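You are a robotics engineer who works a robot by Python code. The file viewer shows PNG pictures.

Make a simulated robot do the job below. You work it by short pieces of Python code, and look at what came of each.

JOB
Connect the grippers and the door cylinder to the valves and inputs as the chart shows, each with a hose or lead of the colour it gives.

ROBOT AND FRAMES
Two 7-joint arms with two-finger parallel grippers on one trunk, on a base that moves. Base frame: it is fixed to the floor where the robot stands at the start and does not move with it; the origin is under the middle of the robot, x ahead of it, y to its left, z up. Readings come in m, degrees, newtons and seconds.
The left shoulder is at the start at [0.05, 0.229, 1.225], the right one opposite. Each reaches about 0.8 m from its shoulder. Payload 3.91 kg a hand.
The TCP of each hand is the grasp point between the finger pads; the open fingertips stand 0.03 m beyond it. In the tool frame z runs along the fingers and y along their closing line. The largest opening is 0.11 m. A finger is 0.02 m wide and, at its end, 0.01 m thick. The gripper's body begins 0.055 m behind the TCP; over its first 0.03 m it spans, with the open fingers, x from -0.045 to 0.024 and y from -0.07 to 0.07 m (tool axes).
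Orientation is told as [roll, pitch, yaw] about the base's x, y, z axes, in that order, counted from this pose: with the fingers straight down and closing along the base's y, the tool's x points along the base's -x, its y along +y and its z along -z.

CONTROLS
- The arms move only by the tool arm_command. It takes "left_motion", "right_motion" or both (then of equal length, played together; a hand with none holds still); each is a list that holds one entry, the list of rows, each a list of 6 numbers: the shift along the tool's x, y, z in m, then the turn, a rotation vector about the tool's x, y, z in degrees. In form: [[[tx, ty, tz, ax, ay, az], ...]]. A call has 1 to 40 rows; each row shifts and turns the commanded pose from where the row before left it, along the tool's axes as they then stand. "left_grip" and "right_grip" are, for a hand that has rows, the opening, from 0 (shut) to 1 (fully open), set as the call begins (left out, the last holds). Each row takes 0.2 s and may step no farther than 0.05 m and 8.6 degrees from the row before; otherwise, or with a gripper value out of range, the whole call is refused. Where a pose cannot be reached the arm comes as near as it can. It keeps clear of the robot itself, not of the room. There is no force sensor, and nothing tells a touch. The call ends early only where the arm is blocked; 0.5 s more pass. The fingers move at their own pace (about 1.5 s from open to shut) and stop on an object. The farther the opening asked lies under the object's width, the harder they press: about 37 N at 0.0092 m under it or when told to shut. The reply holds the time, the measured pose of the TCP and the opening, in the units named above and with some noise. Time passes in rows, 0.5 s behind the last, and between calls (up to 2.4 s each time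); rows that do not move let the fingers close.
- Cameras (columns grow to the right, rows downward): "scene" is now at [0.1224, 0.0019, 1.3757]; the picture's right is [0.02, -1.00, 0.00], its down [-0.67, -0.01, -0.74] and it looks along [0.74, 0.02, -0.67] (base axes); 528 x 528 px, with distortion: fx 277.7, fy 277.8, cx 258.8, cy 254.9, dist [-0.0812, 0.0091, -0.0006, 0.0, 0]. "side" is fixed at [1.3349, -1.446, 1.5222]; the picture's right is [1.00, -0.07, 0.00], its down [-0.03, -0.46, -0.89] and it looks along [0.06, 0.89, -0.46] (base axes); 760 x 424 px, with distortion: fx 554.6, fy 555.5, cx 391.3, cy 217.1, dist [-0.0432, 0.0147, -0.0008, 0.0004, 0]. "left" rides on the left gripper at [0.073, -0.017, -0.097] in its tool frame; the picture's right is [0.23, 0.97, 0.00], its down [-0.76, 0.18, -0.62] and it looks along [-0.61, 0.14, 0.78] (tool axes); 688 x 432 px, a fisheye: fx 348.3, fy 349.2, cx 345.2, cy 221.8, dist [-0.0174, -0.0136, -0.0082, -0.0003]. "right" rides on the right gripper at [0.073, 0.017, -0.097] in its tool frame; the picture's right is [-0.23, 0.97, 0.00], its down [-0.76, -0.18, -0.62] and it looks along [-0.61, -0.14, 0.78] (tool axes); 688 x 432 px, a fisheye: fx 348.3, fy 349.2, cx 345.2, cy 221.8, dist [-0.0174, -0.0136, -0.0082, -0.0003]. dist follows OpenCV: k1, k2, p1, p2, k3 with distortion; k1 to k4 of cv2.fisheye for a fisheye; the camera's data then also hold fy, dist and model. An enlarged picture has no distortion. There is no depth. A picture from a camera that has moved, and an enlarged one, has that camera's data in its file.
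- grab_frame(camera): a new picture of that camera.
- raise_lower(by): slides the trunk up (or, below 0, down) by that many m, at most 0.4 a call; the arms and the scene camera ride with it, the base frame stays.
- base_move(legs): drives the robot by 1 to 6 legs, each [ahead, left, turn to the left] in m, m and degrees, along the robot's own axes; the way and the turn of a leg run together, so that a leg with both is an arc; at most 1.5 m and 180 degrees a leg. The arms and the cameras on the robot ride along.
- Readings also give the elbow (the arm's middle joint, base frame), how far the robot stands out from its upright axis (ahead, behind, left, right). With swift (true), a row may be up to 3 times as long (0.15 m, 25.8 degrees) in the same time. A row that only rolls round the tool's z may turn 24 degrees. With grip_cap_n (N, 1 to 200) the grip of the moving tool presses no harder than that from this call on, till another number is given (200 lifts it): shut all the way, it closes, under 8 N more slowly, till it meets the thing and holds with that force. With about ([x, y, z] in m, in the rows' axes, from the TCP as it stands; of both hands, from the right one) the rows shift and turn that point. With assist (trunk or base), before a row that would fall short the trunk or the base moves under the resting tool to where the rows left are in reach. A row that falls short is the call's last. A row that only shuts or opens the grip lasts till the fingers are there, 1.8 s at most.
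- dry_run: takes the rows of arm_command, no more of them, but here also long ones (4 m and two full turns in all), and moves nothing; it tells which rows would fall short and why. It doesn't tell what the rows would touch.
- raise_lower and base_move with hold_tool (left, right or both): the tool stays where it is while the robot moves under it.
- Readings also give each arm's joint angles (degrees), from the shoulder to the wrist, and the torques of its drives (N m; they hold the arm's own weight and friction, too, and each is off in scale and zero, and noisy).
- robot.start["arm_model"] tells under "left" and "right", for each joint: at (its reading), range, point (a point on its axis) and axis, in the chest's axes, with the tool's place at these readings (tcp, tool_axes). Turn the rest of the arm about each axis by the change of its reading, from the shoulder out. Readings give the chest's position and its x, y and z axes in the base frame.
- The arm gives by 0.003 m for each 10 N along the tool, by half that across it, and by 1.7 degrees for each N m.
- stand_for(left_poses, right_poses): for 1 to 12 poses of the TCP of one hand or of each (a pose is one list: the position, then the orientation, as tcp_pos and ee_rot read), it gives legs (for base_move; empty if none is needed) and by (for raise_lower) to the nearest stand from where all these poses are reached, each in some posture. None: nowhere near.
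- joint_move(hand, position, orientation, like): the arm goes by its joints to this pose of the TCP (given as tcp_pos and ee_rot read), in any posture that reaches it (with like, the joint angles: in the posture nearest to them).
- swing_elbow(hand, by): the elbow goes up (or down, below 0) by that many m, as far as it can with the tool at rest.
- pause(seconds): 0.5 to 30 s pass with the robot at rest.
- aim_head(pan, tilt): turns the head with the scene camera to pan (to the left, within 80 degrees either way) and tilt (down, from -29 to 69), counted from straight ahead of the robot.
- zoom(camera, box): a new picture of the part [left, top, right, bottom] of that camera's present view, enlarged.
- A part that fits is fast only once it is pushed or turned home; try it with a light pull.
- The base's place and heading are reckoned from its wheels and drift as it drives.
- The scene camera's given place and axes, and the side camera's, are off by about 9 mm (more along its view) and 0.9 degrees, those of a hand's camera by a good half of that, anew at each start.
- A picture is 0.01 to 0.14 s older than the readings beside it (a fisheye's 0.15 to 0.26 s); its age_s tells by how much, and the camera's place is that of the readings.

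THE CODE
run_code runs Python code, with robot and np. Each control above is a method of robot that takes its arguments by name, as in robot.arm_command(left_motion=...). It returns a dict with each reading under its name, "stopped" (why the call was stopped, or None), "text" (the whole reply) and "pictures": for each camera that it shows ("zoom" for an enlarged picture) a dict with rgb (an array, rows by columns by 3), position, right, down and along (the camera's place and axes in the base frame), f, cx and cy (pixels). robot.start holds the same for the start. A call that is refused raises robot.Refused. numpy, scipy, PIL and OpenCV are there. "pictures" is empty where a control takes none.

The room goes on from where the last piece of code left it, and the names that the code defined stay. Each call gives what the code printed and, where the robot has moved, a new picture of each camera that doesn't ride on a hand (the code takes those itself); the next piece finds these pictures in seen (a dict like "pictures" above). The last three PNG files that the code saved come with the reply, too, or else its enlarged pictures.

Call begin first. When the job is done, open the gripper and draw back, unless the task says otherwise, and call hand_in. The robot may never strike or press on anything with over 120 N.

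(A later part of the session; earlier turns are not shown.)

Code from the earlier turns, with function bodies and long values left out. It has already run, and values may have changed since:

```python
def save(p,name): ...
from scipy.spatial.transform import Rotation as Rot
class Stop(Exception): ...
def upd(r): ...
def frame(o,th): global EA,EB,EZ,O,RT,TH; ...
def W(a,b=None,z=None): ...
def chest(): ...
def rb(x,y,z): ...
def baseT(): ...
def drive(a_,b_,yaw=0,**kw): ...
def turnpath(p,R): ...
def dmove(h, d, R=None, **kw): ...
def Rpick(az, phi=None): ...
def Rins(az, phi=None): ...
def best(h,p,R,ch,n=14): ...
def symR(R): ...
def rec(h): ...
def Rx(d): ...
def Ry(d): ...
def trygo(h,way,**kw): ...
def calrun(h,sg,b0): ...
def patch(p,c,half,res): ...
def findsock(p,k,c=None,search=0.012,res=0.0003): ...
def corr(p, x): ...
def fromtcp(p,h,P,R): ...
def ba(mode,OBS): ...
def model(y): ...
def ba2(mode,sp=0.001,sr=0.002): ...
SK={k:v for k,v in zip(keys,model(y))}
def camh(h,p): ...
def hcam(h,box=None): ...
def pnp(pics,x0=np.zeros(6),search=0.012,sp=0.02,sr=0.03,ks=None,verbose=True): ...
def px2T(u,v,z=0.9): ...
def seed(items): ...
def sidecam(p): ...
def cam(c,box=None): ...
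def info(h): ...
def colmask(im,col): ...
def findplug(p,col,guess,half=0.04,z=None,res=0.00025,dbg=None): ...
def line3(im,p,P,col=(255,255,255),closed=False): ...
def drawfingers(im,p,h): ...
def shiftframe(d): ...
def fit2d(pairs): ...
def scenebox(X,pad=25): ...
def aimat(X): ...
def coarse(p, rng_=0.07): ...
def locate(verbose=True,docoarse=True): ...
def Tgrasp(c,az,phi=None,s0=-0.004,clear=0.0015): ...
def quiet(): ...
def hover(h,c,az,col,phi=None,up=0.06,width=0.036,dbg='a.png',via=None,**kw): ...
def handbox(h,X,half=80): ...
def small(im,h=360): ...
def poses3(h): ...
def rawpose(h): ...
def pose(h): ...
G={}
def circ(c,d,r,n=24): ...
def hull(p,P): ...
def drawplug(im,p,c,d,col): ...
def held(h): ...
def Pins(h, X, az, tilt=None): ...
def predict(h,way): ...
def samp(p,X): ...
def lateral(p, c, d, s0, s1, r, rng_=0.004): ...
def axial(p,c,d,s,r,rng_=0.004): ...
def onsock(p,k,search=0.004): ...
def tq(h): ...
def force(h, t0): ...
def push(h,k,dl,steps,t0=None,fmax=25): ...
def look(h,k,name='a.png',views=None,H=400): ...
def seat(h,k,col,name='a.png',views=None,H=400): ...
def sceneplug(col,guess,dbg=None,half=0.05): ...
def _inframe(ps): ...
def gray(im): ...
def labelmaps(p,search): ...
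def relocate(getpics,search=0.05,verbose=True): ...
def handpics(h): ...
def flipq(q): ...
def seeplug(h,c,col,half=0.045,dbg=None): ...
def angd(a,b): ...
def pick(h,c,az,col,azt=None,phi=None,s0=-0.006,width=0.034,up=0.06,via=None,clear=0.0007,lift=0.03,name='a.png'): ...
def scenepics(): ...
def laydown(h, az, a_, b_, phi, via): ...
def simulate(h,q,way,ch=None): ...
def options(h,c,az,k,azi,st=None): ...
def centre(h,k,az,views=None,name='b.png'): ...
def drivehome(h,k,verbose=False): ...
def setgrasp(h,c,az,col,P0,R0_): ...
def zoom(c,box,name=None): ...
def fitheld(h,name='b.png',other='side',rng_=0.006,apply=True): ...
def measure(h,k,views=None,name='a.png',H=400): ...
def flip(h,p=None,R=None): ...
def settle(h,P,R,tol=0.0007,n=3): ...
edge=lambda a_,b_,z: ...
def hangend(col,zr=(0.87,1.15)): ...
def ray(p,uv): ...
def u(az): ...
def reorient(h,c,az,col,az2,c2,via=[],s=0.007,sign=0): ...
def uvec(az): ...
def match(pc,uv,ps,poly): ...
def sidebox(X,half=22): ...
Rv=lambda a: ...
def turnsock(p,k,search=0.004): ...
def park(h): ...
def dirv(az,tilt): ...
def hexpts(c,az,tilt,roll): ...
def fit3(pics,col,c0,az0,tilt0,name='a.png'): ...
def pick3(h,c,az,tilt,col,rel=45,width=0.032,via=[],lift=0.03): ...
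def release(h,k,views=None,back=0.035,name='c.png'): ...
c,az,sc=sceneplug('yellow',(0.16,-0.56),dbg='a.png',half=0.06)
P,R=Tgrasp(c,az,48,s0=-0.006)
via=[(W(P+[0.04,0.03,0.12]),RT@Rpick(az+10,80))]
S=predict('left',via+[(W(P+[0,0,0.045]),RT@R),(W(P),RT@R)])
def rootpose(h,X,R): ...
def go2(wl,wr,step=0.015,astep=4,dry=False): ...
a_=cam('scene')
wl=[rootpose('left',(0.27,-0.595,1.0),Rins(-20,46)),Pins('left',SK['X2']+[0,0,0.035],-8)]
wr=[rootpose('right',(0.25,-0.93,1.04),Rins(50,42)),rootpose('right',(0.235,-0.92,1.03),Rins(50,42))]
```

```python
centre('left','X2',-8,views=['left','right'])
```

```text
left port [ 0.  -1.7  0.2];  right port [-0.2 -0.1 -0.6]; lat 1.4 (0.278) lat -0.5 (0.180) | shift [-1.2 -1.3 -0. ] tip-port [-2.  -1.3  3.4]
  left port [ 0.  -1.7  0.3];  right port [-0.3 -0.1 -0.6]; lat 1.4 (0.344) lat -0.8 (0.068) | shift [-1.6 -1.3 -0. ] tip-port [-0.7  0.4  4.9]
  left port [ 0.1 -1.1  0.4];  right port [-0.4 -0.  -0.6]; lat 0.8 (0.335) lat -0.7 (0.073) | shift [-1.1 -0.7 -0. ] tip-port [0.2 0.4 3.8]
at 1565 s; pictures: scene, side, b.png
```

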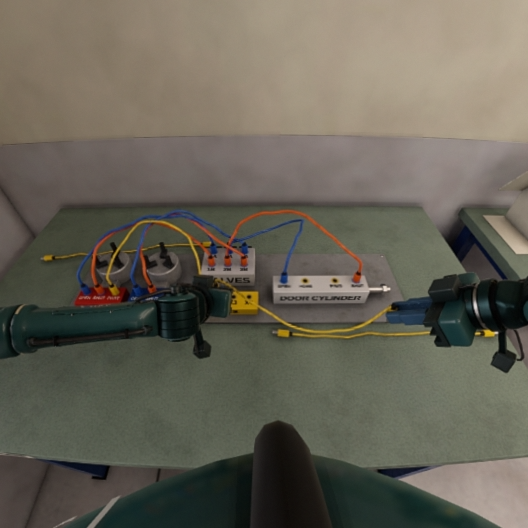

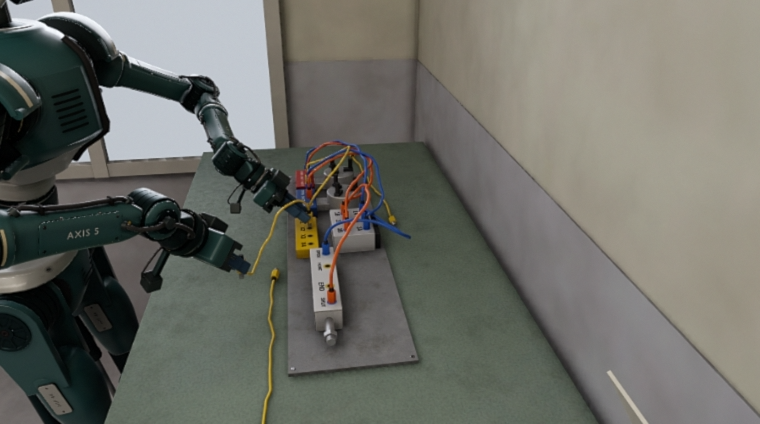

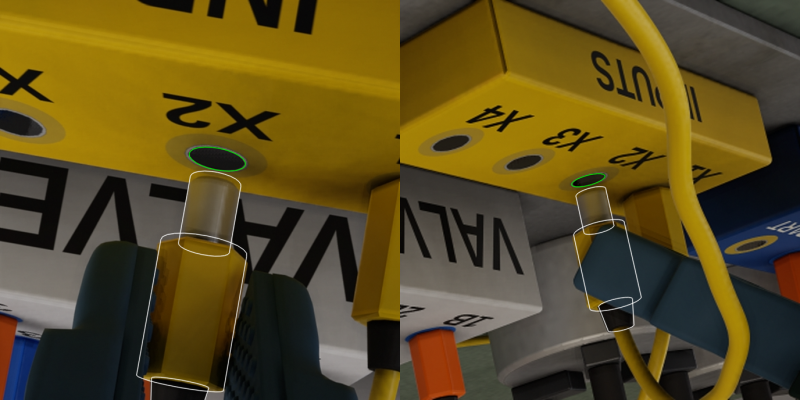

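```python
drivehome('left','X2');release('left','X2',views=['left','side']);info('left')
```

```text
push 1.9/-1 0.0/-1 -1.4/0 -3.8/-3 -4.7/-3 -6.1/-5 -6.6/-7 -6.6/-9 -7.6/-11 -11.0/-9 -12.1/-9 -11.4/-15 -11.4/-14 -11.1/-20
  pull -11.6/-16 -11.3/-15 -12.4/-9 -12.1/-5 -12.6/-2 -12.3/1 -12.3/3 -12.0/4
left T [ 0.249 -0.579  1.011] z [ 0.74 -0.1  -0.67] w 0.0216 q [58, 47, -90, 134, 11, -81, 84] elb [ 0.077 -0.259  1.154]
at 1581 s; pictures: scene, side, c.png
```

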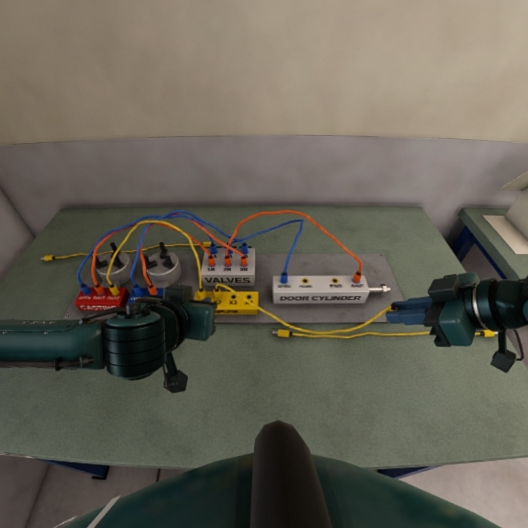

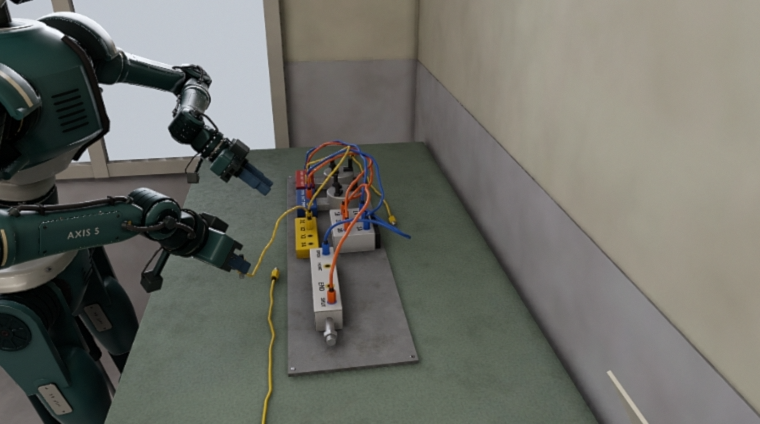

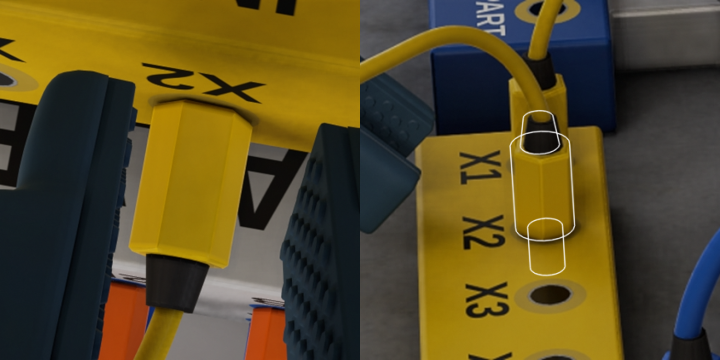

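```python
trygo('left',[(W(0.20,-0.42,1.08),RT@Rins(-40,25))])
way=[rootpose('right',(0.30,-0.885,1.14),Rins(55,42)),rootpose('right',(0.43,-0.86,1.17),Rins(50,45)),rootpose('right',(0.44,-0.87,1.12),Rins(40,45))]
print(predict('right',way)[::3].round(1));trygo('right',way,step=0.012,astep=3);upd(robot.pause(seconds=1))
save(cam('side',[240,130,440,310]),'a.png')
```

```text
[[ 68.2  82.1 -85.1 129.   80.  -37.2  -4.4   0.   -0.1  -1.2   1.3]
 [ 76.8  74.6 -78.7 123.3  91.1 -49.   -7.2   0.   -0.   -1.2   1.3]
 [ 81.2  63.5 -76.6 110.5  93.6 -53.6  -7.9   0.    0.   -1.2   1.3]
 [ 83.5  51.5 -76.1  93.5  93.9 -54.6 -10.4   0.    0.1  -1.2   1.3]]
at 1590 s; pictures: scene, side, a.png
```

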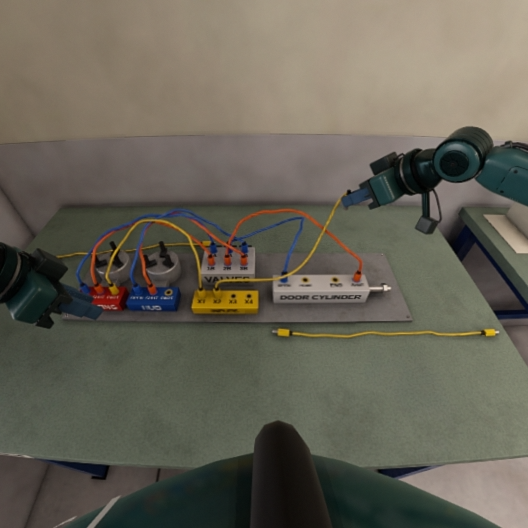

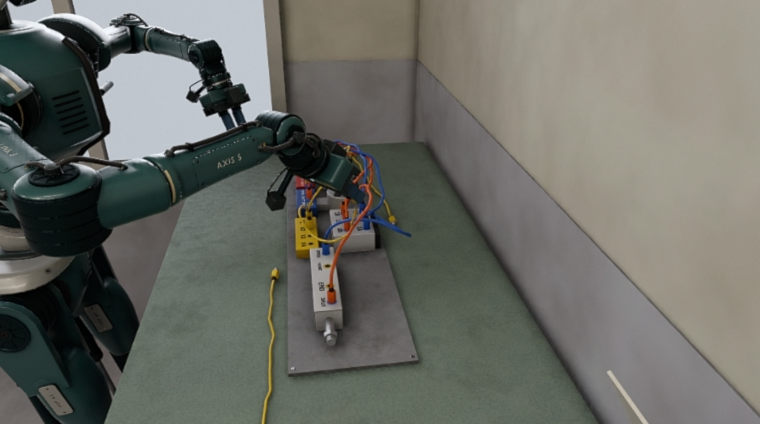

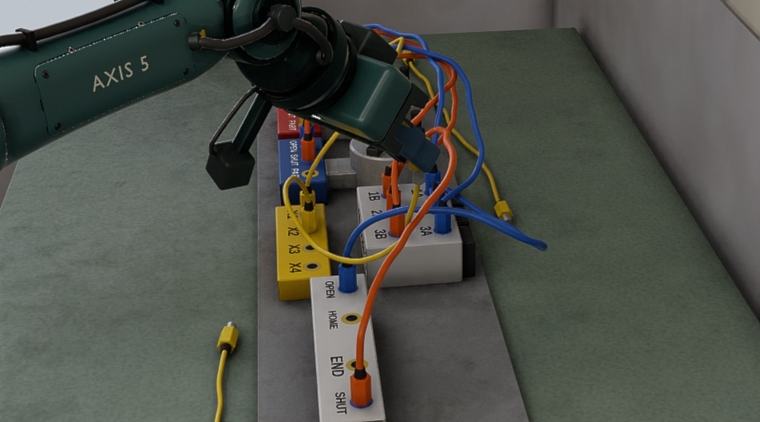

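```python
way=[rootpose('right',(0.45,-0.81,1.235),Rins(50,42)),rootpose('right',(0.545,-0.77,1.22),Rins(45,45)),rootpose('right',(0.545,-0.80,1.16),Rins(40,48))]
print(predict('right',way)[::3].round(1));trygo('right',way,step=0.012,astep=3);upd(robot.pause(seconds=1))
save(cam('side',[240,130,440,310]),'a.png')
```

```text
[[ 84.6  50.  -81.5  95.3  84.1 -50.1   3.7   0.    0.1  -1.2   1.3]
 [ 91.9  42.5 -78.5  87.6  92.8 -60.2  -2.9   0.    0.1  -1.1   1.3]
 [ 93.4  31.3 -78.1  71.8  93.8 -60.6  -7.6   0.    0.2  -1.1   1.3]
 [ 90.5  24.3 -78.9  59.8  91.8 -54.6  -9.9   0.    0.2  -1.    1.3]]
at 1597 s; pictures: scene, side, a.png
```

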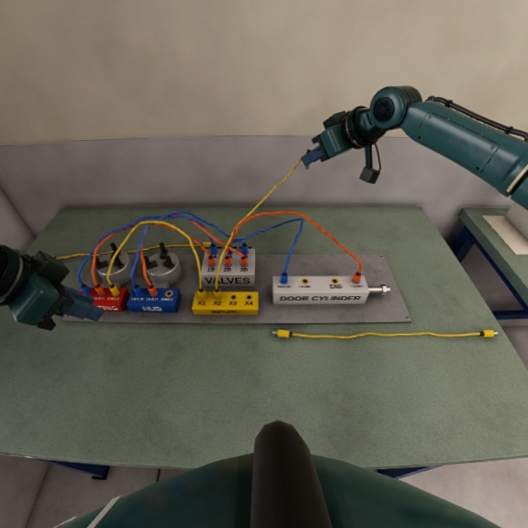

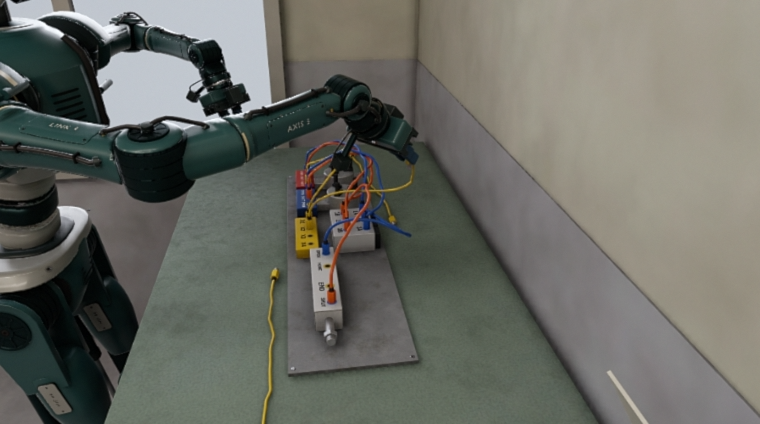

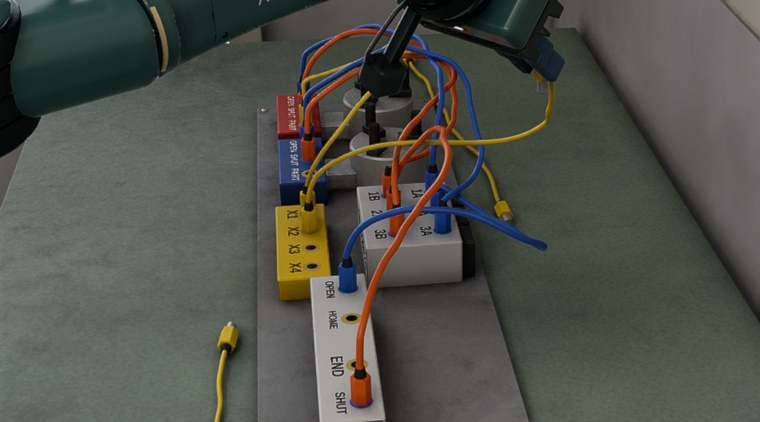

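```python
way=[rootpose('right',(0.48,-0.86,1.11),Rins(25,48)),rootpose('right',(0.39,-0.875,1.085),Rins(12,48)),rootpose('right',(0.36,-0.87,1.03),Rins(5,48)),Pins('right',SK['DE']+[-0.012,0,0.025],5)]
print(predict('right',way)[::3].round(1));trygo('right',way,step=0.01,astep=3);upd(robot.pause(seconds=1))
save(cam('side',[240,150,440,330]),'a.png');save(cam('right'),'c.png');fitheld('right',apply=False,rng_=0.003)
```

```text
[[ 84.8  33.4 -81.8  73.   81.3 -45.9   4.    0.    0.2  -1.1   1.3]
 [ 82.   45.2 -86.3  92.8  60.4 -45.1  33.    0.    0.1  -1.1   1.2]
 [ 77.8  51.9 -86.5 111.6  41.6 -55.8  58.    0.    0.1  -1.2   1.2]
 [ 70.8  51.7 -88.4 119.4  27.  -64.9  74.3   0.    0.1  -1.2   1.2]
 [ 63.7  47.6 -91.4 113.   16.8 -62.4  80.7   0.    0.1  -1.1   1.2]]
held: c [-1.9  0.3 29.5] was [-2.1  0.  28. ] phi 48.7 was 47.9 side tilt -0.2
at 1605 s; pictures: scene, side, a.png, c.png, b.png
```

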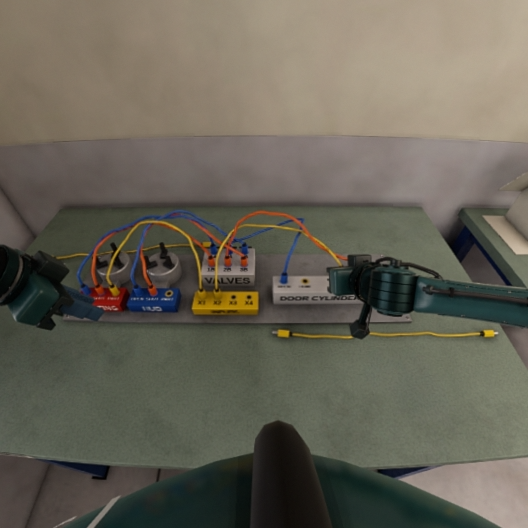

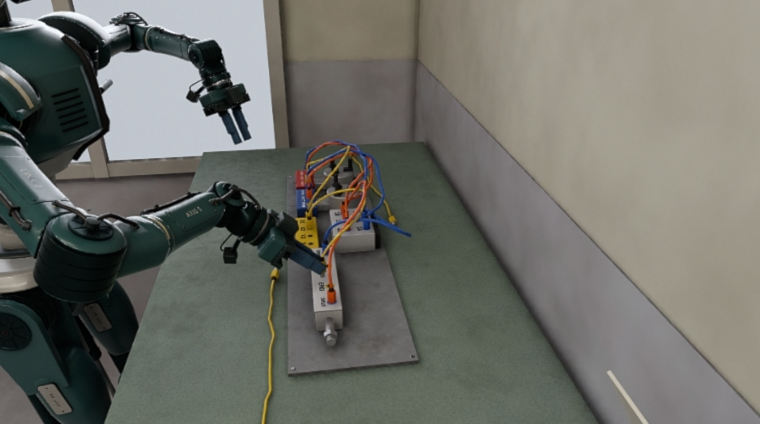

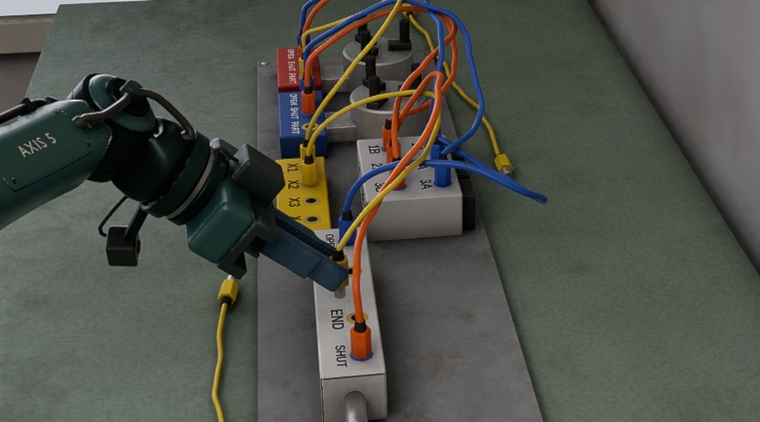

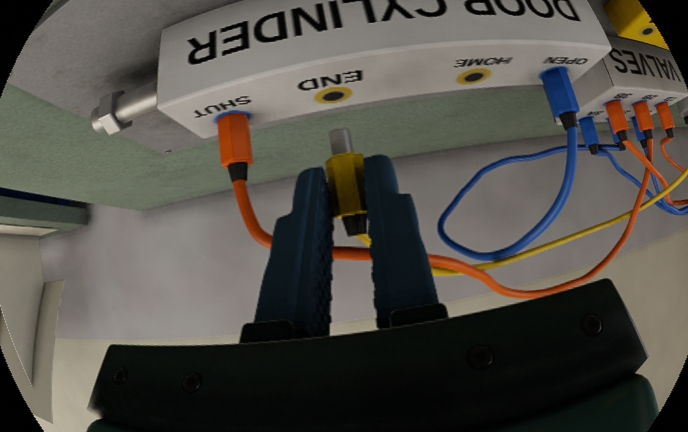

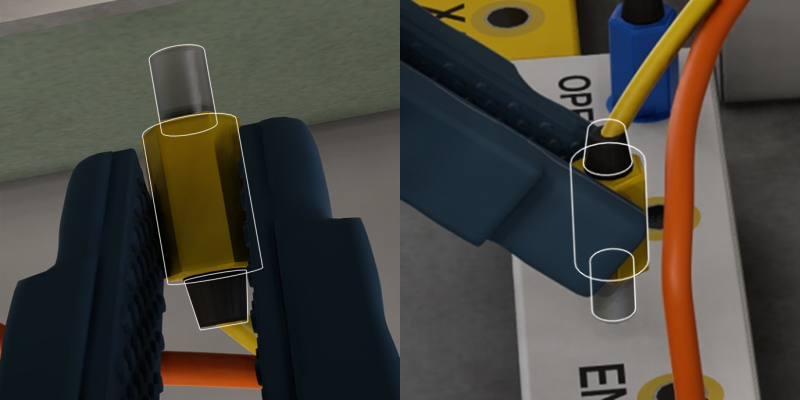

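```python
G['right']['c'],G['right']['d']=G['right']['fit']
trygo('left',[(W(0.25,-0.60,1.02),RT@Rins(-65,40))])
centre('right','DE',5,views=['right','left'])
```

```text
right port [-0.3 -0.2 -1. ];  left port [-1.2 -0.6 -0.1]; lat 0.2 (0.050) lat 1.1 (0.065) | shift [-1.2 -0.2 -0. ] tip-port [-0.9 -1.   5. ]
  right port [-0.  -0.8 -0.1];  left port [-1.1 -0.5 -0.2]; lat 0.8 (0.055) lat 1.4 (0.062) | shift [-1.1 -0.8 -0. ] tip-port [-0.1  0.1  3.2]
at 1609 s; pictures: scene, side, b.png
```

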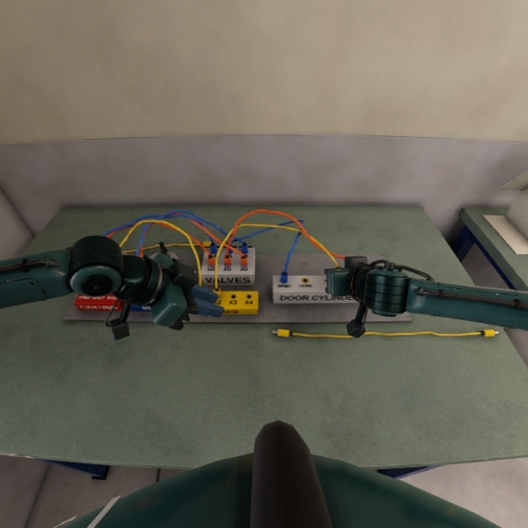

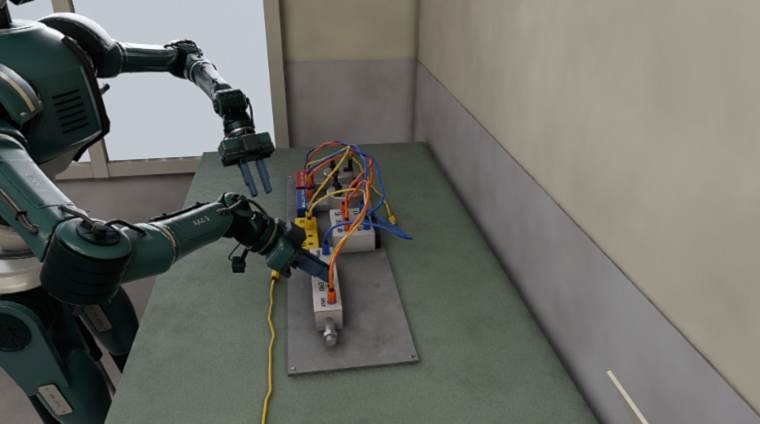

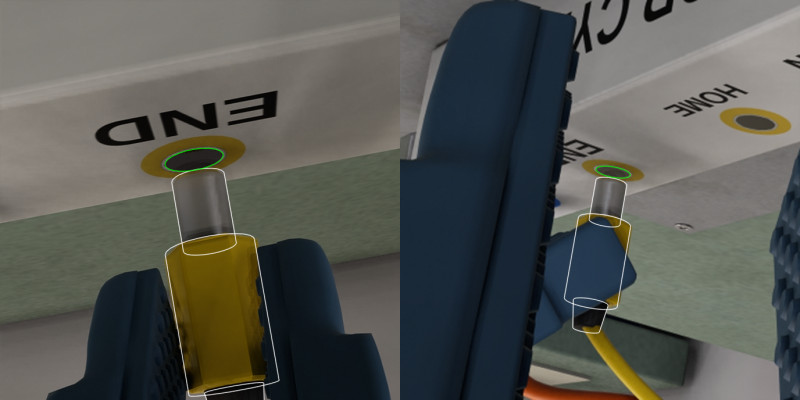

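```python
drivehome('right','DE');release('right','DE',views=['right','left']);info('right')
trygo('left',[(W(0.22,-0.45,1.10),RT@Rins(-40,25))]);park('left');park('right')
c,az,sc=sceneplug('yellow',(0.274,-0.745),dbg='a.png');print(c,az,sc)
```

```text
push 2.2/-1 0.2/-1 -1.5/-2 -2.3/-5 -3.6/-7 -5.3/-7 -6.8/-9 -7.4/-13 -7.8/-14 -11.9/-12 -12.1/-13 -11.2/-17
  pull -11.6/-13 -11.8/-12 -11.7/-6 -11.5/-3 -11.4/2 -11.9/5
right T [ 0.277 -0.879  1.035] z [ 0.75  0.07 -0.66] w 0.0215 q [65, 56, -89, 133, 18, -74, 82] elb [ 0.057 -1.177  1.196]
[ 0.274 -0.745  0.867] 82.0 1.0650560855865479
at 1629 s; pictures: scene, side, c.png, a.png
```

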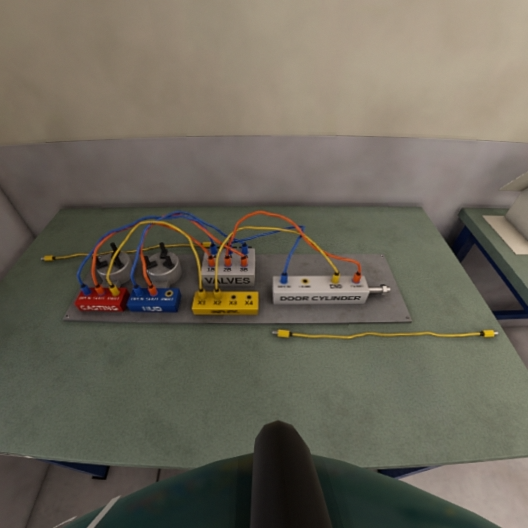

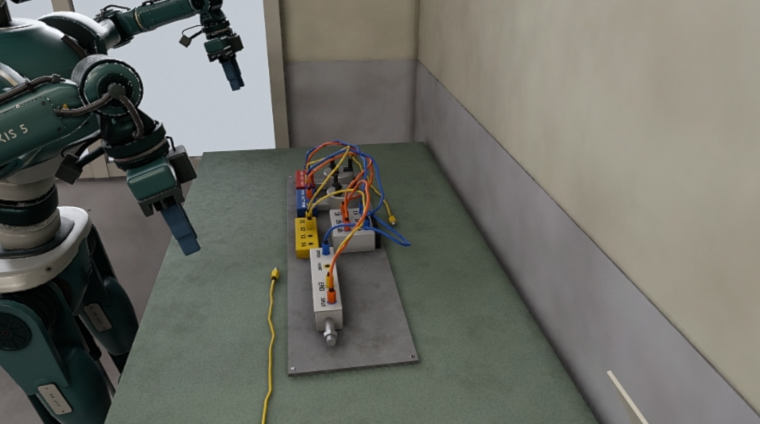

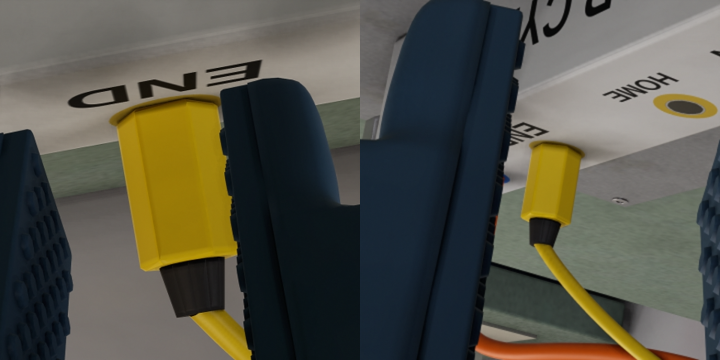

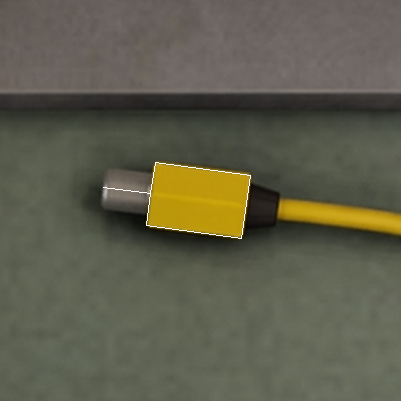

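```python
trygo('left',[(rb(0.36,0.36,1.28),chest()[1]@Rins(-15,15))]);trygo('right',[(rb(0.36,-0.36,1.22),chest()[1]@Rins(15,15))])
drive(-0.30,-0.70,0);drive(-0.30,-0.70,-40);upd(robot.raise_lower(by=1.18-chest()[0][2]));drive(-0.30,-0.345,-40)
aimat([0.42,-0.55,0.89]);upd(robot.pause(seconds=0.5));relocate(scenepics)
drive(-0.18,-0.345,-40);aimat([0.42,-0.5,0.89]);upd(robot.pause(seconds=0.5));relocate(scenepics);info('left');info('right')
upd(robot.aim_head(pan=40,tilt=35));upd(robot.pause(seconds=0.5))
c,az,sc=sceneplug('yellow',(0.5055,-0.075),dbg='a.png');print(c,az,sc)
```

```text
base [-0.296 -0.701  0.134]
base [ -0.298  -0.699 -40.866]
base [ -0.3    -0.329 -40.466]
coarse [ 6.257 -0.001 -0.002 -0.75 ]
fine 17 labels [0.    0.    0.056] median err 0.00018 base [ -0.303  -0.335 -39.772]
base [ -0.176  -0.347 -39.872]
coarse [ 6.225  0.003 -0.     0.   ]
fine 17 labels [-0.     0.    -0.044] median err 0.00013 base [ -0.178  -0.346 -39.828]
left T [ 0.329 -0.306  1.183] z [ 0.15 -0.21 -0.97] w 0.0216 q [100, 80, -63, 117, 104, -108, 26] elb [ 0.254 -0.017  1.202]
right T [-0.133 -0.857  1.123] z [ 0.23 -0.11 -0.97] w 0.0215 q [88, 86, -61, 123, 99, -99, 24] elb [-0.452 -0.817  1.187]
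[ 0.509 -0.072  0.867] 94.0 0.8705592751502991
at 1648 s; pictures: scene, side, a.png
```

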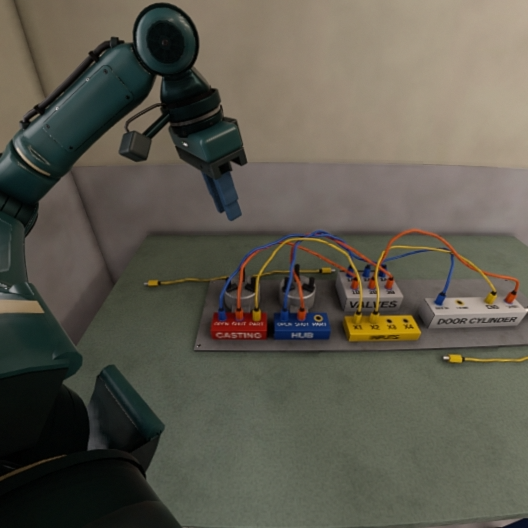

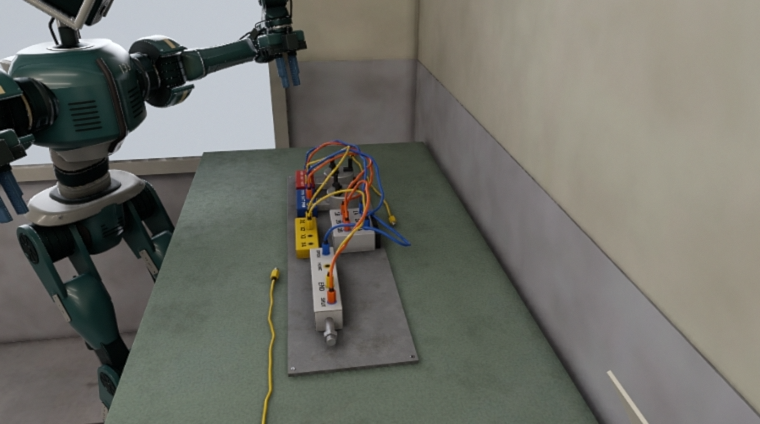

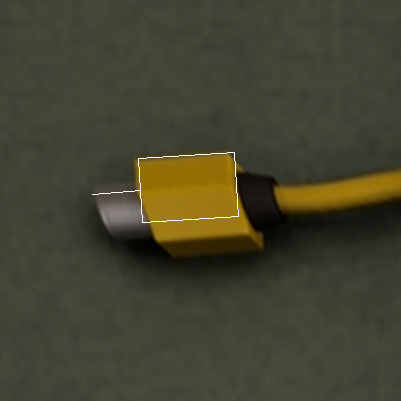

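```python
c=np.array([0.507,-0.074,0.867]);az=97
P,R=Tgrasp(c,az,48,s0=-0.006);via=[(W(0.42,-0.16,1.14),RT@Rins(-70,5)),(W(0.49,-0.11,1.03),RT@Rpick(az,72))]
S=predict('left',via+[(W(P+[0,0,0.05]),RT@R),(W(P),RT@R)]);print(S[::2].round(2))
if S[:,7].max()<0.002 and S[:,9].max()<0.07: pick('left',c,az,'yellow',phi=48,up=0.05,via=via,width=0.034)
```

```text
[[  99.44   83.08  -63.47  114.56  103.04 -109.06   17.1     0.      0.24   -0.      1.2 ]
 [  97.5    88.18  -64.9   108.38  101.11 -110.66    0.54    0.      0.23    0.02    1.19]
 [  95.86   91.06  -66.47  100.55   97.63 -112.41  -15.9     0.      0.22    0.03    1.19]
 [  89.29   90.59  -65.78   93.43   91.33 -112.89  -29.64    0.      0.22    0.02    1.19]
 [  85.08   87.4   -70.     87.48   82.75 -111.51  -39.98    0.      0.23    0.01    1.18]
 [  81.15   83.13  -74.29   80.23   74.13 -108.78  -49.34    0.      0.25   -0.01    1.18]
 [  76.89   77.97  -79.29   76.09   65.96 -108.1   -48.25    0.      0.26   -0.03    1.16]
 [  72.59   71.02  -84.55   68.38   58.61 -107.21  -47.3     0.      0.28   -0.06    1.15]
 [  67.4    67.93  -86.08   63.93   59.84 -100.7   -45.11    0.      0.28   -0.07    1.13]]
plug [ 0.507 -0.072] 95.0 1.1
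off mm [0.  0.3 0.2] width 0.0147
left T [ 0.51  -0.091  0.92 ] z [-0.06  0.67 -0.74] w 0.0147 q [71, 71, -87, 68, 59, -103, -46] elb [ 0.28  -0.061  1.145]
at 1658 s; pictures: scene, side, a.png
```

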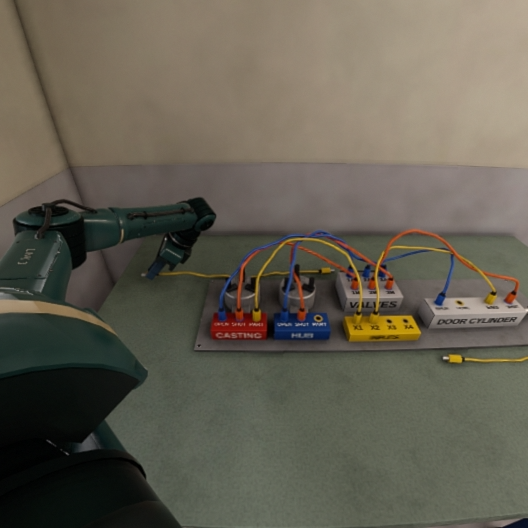

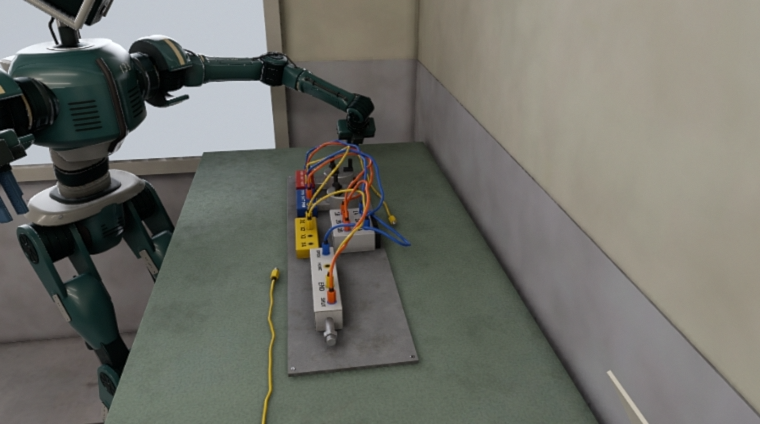

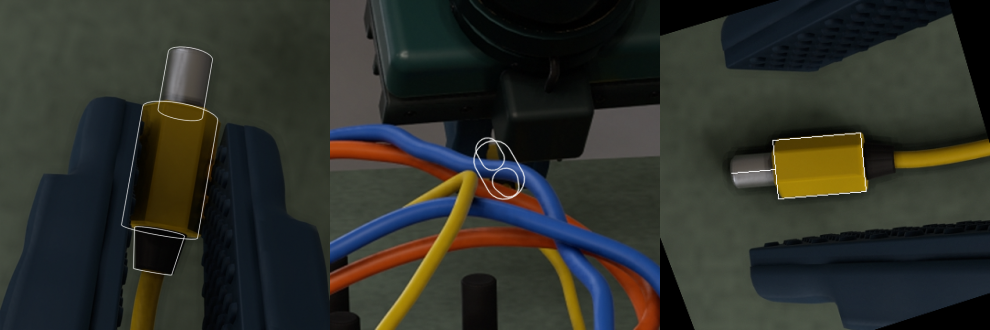

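```python
way=[(W(0.54,-0.08,1.0),RT@Rpick(100,62)),(W(0.56,-0.09,1.14),RT@Rpick(115,88)),(W(0.555,-0.11,1.26),RT@Rins(-50,25)),(W(0.53,-0.12,1.34),RT@Rins(-40,40))]
S=predict('left',way);print(S[::2].round(2))
if S[:,7].max()<0.002 and S[:,9].max()<0.07: trygo('left',way,step=0.015,astep=3)
upd(robot.pause(seconds=2));info('left')
```

```text
[[  74.26   71.94  -84.58   66.27   60.93 -104.01  -49.82    0.      0.28   -0.05    1.15]
 [  81.13   72.66  -79.96   59.42   63.77 -106.17  -56.95    0.      0.28   -0.05    1.17]
 [  88.35   72.63  -74.96   54.56   66.25 -110.11  -57.07    0.      0.28   -0.05    1.18]
 [  98.42   70.48  -73.67   46.6    68.18 -113.    -56.57    0.      0.28   -0.06    1.21]
 [ 110.71   69.63  -79.05   42.2    73.84 -112.91  -52.11    0.      0.28   -0.06    1.23]
 [ 115.89   70.72  -74.69   44.     75.85 -112.61  -44.15    0.      0.27   -0.05    1.24]
 [ 120.29   71.39  -70.58   46.09   77.6  -110.81  -35.57    0.      0.27   -0.05    1.25]
 [ 124.17   74.16  -66.8    55.46   78.37 -108.8   -23.36    0.      0.26   -0.03    1.25]]
left T [ 0.53  -0.117  1.339] z [ 0.49 -0.42 -0.76] w 0.0147 q [117, 73, -51, 58, 73, -110, -19] elb [ 0.264 -0.034  1.243]
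at 1667 s; pictures: scene, side
```

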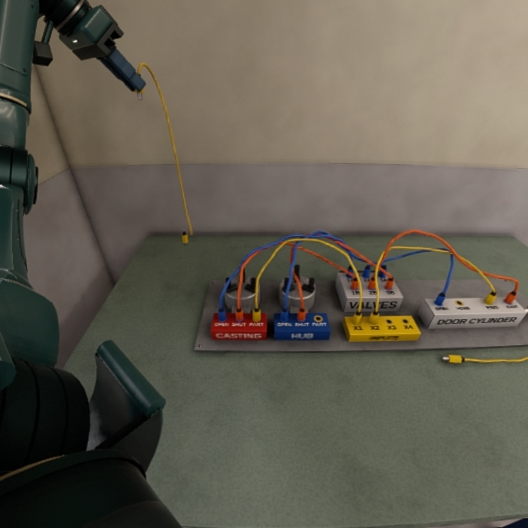

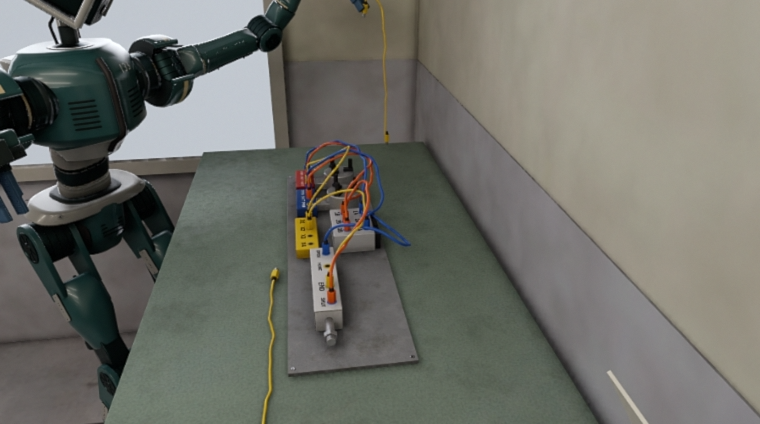

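```python
upd(robot.pause(seconds=2));y0=baseT()[2]
drive(-0.30,-0.346,y0);upd(robot.raise_lower(by=1.277-chest()[0][2]));drive(-0.58,-0.346,y0);drive(-0.58,-0.74,y0);info('left')
way=[(rb(0.42,0.42,1.42),chest()[1]@Rins(-10,45)),(rb(0.41,0.28,1.40),chest()[1]@Rins(-35,45)),(rb(0.33,0.02,1.36),chest()[1]@Rins(-80,45))]
S=predict('left',way);print(S[::4].round(2));trygo('left',way,step=0.015,astep=3)
trygo('right',[(rb(0.33,-0.45,1.22),chest()[1]@Rins(10,15))])
drive(-0.58,-0.74,0);drive(-0.30,-0.62,0);upd(robot.aim_head(pan=0,tilt=45));upd(robot.pause(seconds=1));relocate(scenepics)
drive(-0.16,-0.62,0);upd(robot.pause(seconds=1));relocate(scenepics)
trygo('left',[(W(0.145,-0.70,1.305),RT@Rins(-88,45))],step=0.008,astep=2);upd(robot.pause(seconds=6));info('left');quiet()
```

```text
base [ -0.301  -0.348 -40.028]
base [ -0.583  -0.345 -40.128]
base [ -0.577  -0.747 -39.928]
left T [ 0.13  -0.514  1.435] z [ 0.49 -0.43 -0.76] w 0.0147 q [118, 74, -52, 59, 73, -110, -19] elb [-0.139 -0.431  1.338]
[[ 114.36   75.73  -51.15   66.12   78.05 -109.34  -13.66    0.     -0.14   -0.42    1.33]
 [ 107.53   79.01  -50.59   88.32   89.45 -103.5     3.65    0.     -0.15   -0.41    1.31]
 [ 104.97   76.25  -50.6   102.72   95.61  -97.8    14.66    0.     -0.14   -0.43    1.31]
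 [ 102.22   69.85  -50.13  110.63  105.22  -91.33   13.68    0.     -0.12   -0.46    1.32]
 [ 100.75   60.93  -49.88  117.93  111.11  -85.42   14.16    0.     -0.1    -0.5     1.32]
 [  99.85   46.34  -52.13  120.21  112.01  -79.43   13.01    0.     -0.09   -0.58    1.33]]
base [-0.579 -0.742  1.172]
base [-0.292 -0.615 -0.228]
coarse [ 6.193 -0.002  0.005  0.5  ]
fine 16 labels [-0.     0.    -0.038] median err 9e-05 base [-0.289 -0.615 -0.69 ]
base [-0.155 -0.621 -0.79 ]
coarse [6.479 0.002 0.    0.   ]
fine 17 labels [-0.    -0.     0.043] median err 0.00012 base [-0.157 -0.62  -0.833]
left T [ 0.146 -0.7    1.306] z [ 0.03 -0.71 -0.7 ] w 0.0147 q [97, 22, -63, 120, 99, -69, 16] elb [ 0.187 -0.292  1.322]
at 1722 s; pictures: scene, side
```

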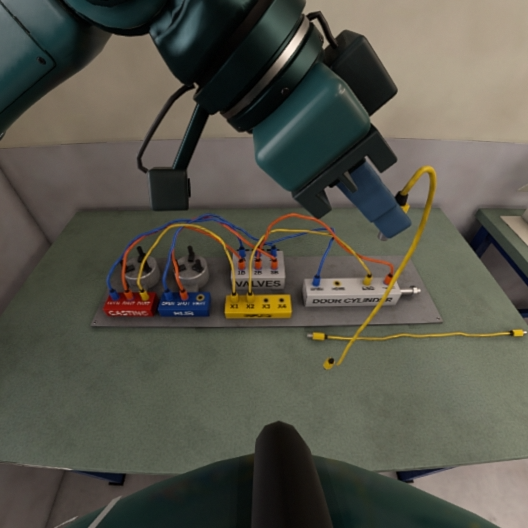

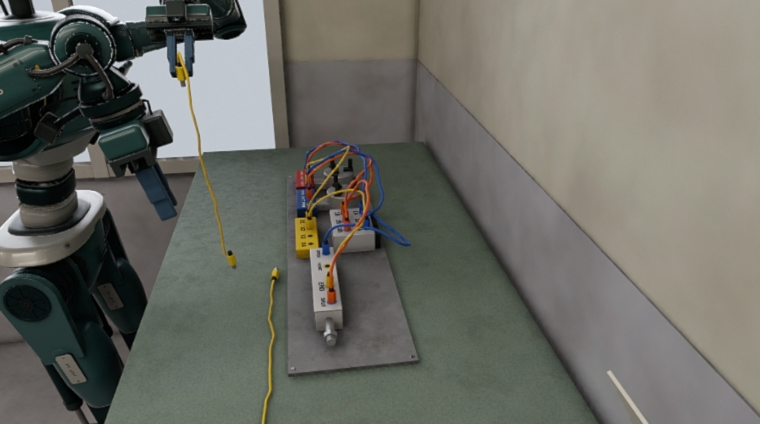

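```python
upd(robot.pause(seconds=10))
way=[(W(0.145,-0.70,1.27),RT@Rins(-88,45)),(W(0.147,-0.66,1.21),RT@Rins(-90,45)),(W(0.17,-0.52,1.10),RT@Rins(-92,45)),(W(0.215,-0.36,1.0),RT@Rins(-92,45))]
S=predict('left',way);print(S[::4].round(2))
trygo('left',way,step=0.015,astep=3);upd(robot.pause(seconds=0.5));info('left')
c,az,sc=sceneplug('yellow',(0.16,-0.765),dbg='a.png',half=0.06);print(c,az,sc);options('right',c,az,'X3',10)
```

```text
[[ 94.76  23.14 -64.29 121.26  97.07 -67.23  15.73   0.     0.19  -0.29   1.31]
 [ 83.7   33.69 -68.72 130.09  91.8  -62.29   7.79   0.     0.16  -0.24   1.25]
 [ 69.84  55.55 -69.2  134.19  96.82 -57.16 -17.14   0.     0.08  -0.15   1.22]
 [ 58.26  71.49 -69.72 127.33 108.05 -53.83 -48.17   0.    -0.    -0.11   1.22]
 [ 50.74  77.59 -70.5  112.33 120.11 -56.12 -75.63   0.    -0.03  -0.09   1.23]]
left T [ 0.216 -0.361  1.   ] z [-0.03 -0.71 -0.7 ] w 0.0147 q [48, 77, -69, 107, 122, -58, -82] elb [-0.034 -0.096  1.225]
[ 0.198 -0.728  0.867] -2.0 0.0
right 1 err 0.086 margin 2 pick [84, 8, -145, 123, -162, 88, 147] ins [5, -4, -16, 99, -162, 58, 170] elbow b -0.99 -0.81
right -1 err 0.0 margin 5 pick [63, 28, -124, 124, 1, -92, -60] ins [29, 14, -59, 99, -3, -72, 52] elbow b -1.0 -0.91
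at 1742 s; pictures: scene, side, a.png
```

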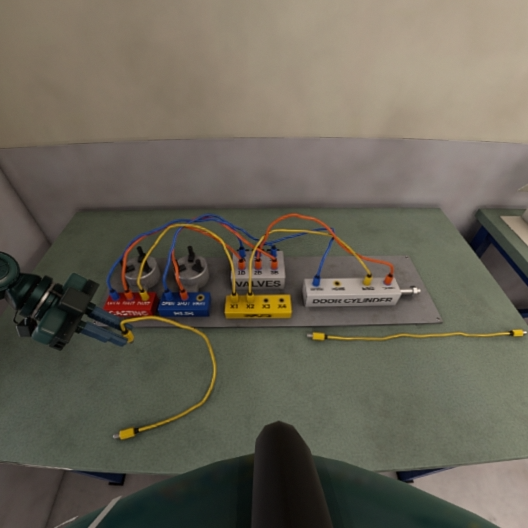

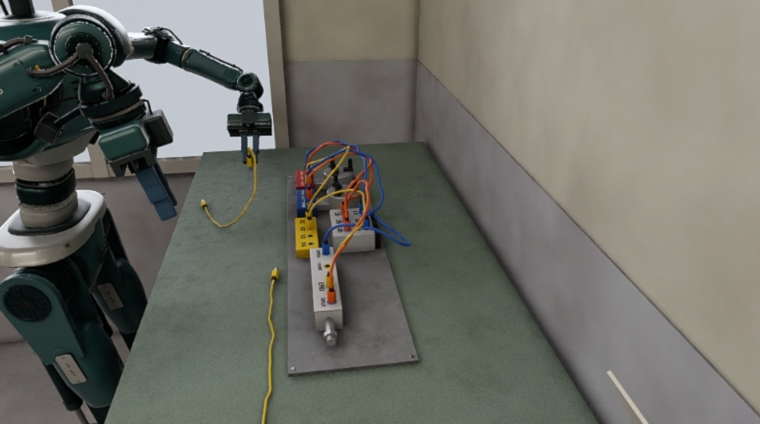

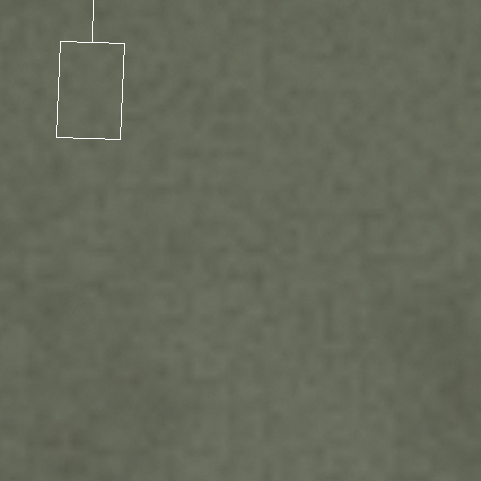

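```python
way=[(W(0.20,-0.42,1.15),RT@Rins(-88,45)),(W(0.17,-0.52,1.255),RT@Rins(-88,45)),(W(0.16,-0.79,1.27),RT@Rins(-88,45)),(W(0.16,-0.80,1.31),RT@Rins(-88,45))]
S=predict('left',way);print(S[::4].round(2))
trygo('left',way,step=0.008,astep=3);upd(robot.pause(seconds=6));info('left')
```

```text
[[ 50.42  78.55 -68.26 111.03 121.89 -58.52 -76.77   0.    -0.04  -0.09   1.23]
 [ 60.73  80.27 -61.93 122.67 121.17 -62.6  -55.36   0.    -0.04  -0.09   1.25]
 [ 73.89  69.87 -56.36 129.68 118.71 -67.63 -28.87   0.     0.02  -0.11   1.25]
 [ 85.85  49.76 -59.4  129.45 110.04 -67.81  -5.12   0.     0.11  -0.17   1.27]
 [ 92.39  28.24 -67.25 122.08  97.67 -64.44   9.92   0.     0.18  -0.27   1.3 ]
 [ 96.88   8.21 -72.31 107.72  90.64 -61.98  16.36   0.     0.2   -0.37   1.32]]
left T [ 0.158 -0.802  1.308] z [ 0.03 -0.71 -0.71] w 0.0147 q [102, 6, -70, 103, 95, -64, 16] elb [ 0.196 -0.384  1.35 ]
at 1765 s; pictures: scene, side
```

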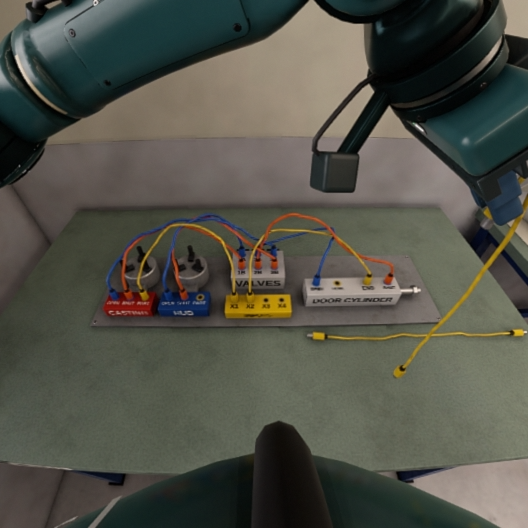

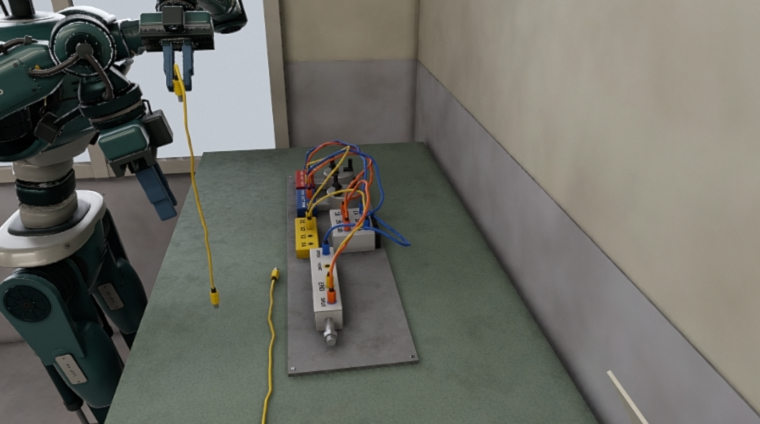

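```python
way=[(W(0.16,-0.785,1.278),RT@Rins(-88,45)),(W(0.16,-0.65,1.25),RT@Rins(-90,45)),(W(0.175,-0.50,1.15),RT@Rins(-92,45)),(W(0.215,-0.36,1.01),RT@Rins(-92,45))]
trygo('left',way,step=0.012,astep=3);upd(robot.pause(seconds=0.5));info('left')
c,az,sc=sceneplug('yellow',(0.165,-0.775),dbg='a.png',half=0.07);print(c,az,sc)
```

```text
left T [ 0.219 -0.359  1.011] z [-0.03 -0.7  -0.71] w 0.0147 q [48, 78, -68, 107, 122, -60, -81] elb [-0.033 -0.095  1.229]
[ 0.175 -0.728  0.867] -87.0 0.13659200072288513
at 1776 s; pictures: scene, side, a.png
```

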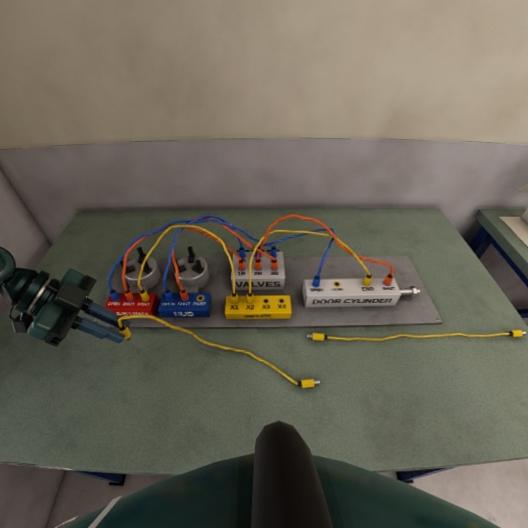

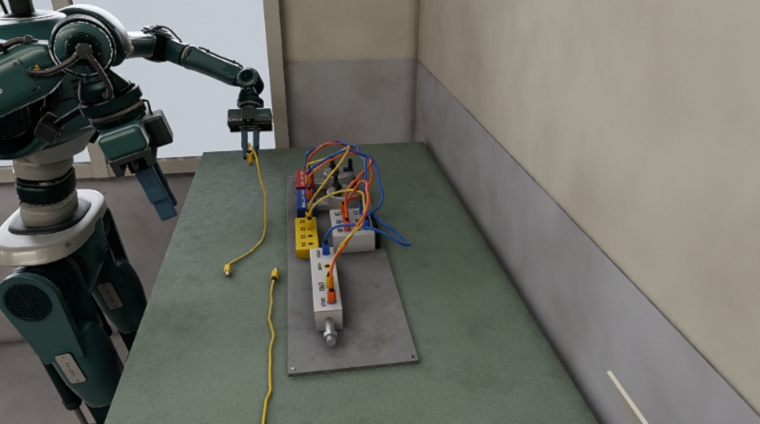

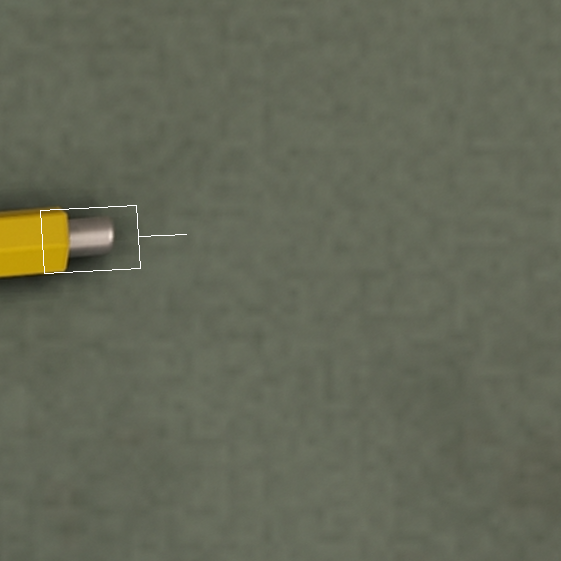

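```python
c,az,sc=sceneplug('yellow',(0.174,-0.71),dbg='b.png');print(c,az,sc);options('right',c,az,'X3',10)
P,R=Tgrasp(c,az,50,s0=-0.006);via=[(W(P+[0.02,-0.06,0.12]),RT@Rpick(az-20,82))]
S=predict('right',via+[(W(P+[0,0,0.045]),RT@R),(W(P),RT@R)]);print(S[::3].round(2))
if S[:,7].max()<0.002: pick('right',c,az,'yellow',phi=50,up=0.045,via=via,width=0.032)
```

```text
[ 0.174 -0.71   0.867] -86.0 1.1008037328720093
right 1 none
right -1 err 0.0 margin 5 pick [75, -6, -124, 85, 80, -102, 4] ins [68, 19, -107, 99, 17, -67, 95] elbow b -0.95 -0.8
[[  83.96   98.02  -62.09  121.57   99.34  -95.36    9.96    0.     -0.14   -1.16    1.29]
 [  80.06   88.15  -65.83  129.7    94.55  -93.95   11.67    0.     -0.09   -1.16    1.28]
 [  76.21   72.54  -70.91  132.44   87.17  -95.57   13.88    0.     -0.     -1.14    1.26]
 [  73.19   54.24  -77.84  128.79   79.81  -98.29   13.16    0.      0.08   -1.09    1.23]
 [  70.92   36.09  -85.05  119.     74.49  -99.75    7.41    0.      0.14   -1.02    1.2 ]
 [  70.53   17.16  -97.22  106.95   69.71 -110.68    6.06    0.      0.17   -0.93    1.18]
 [  69.78    2.86 -110.62   92.57   69.35 -110.65    2.66    0.      0.18   -0.85    1.17]]
plug [ 0.175 -0.709] -85.0 1.11
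off mm [-0.3 -0.5  0.3] width 0.0147
right T [ 0.172 -0.692  0.92 ] z [ 0.05 -0.64 -0.76] w 0.0147 q [80, -1, -120, 94, 80, -102, 5] elb [ 0.193 -0.831  1.211]
at 1785 s; pictures: scene, side, b.png, a.png
```

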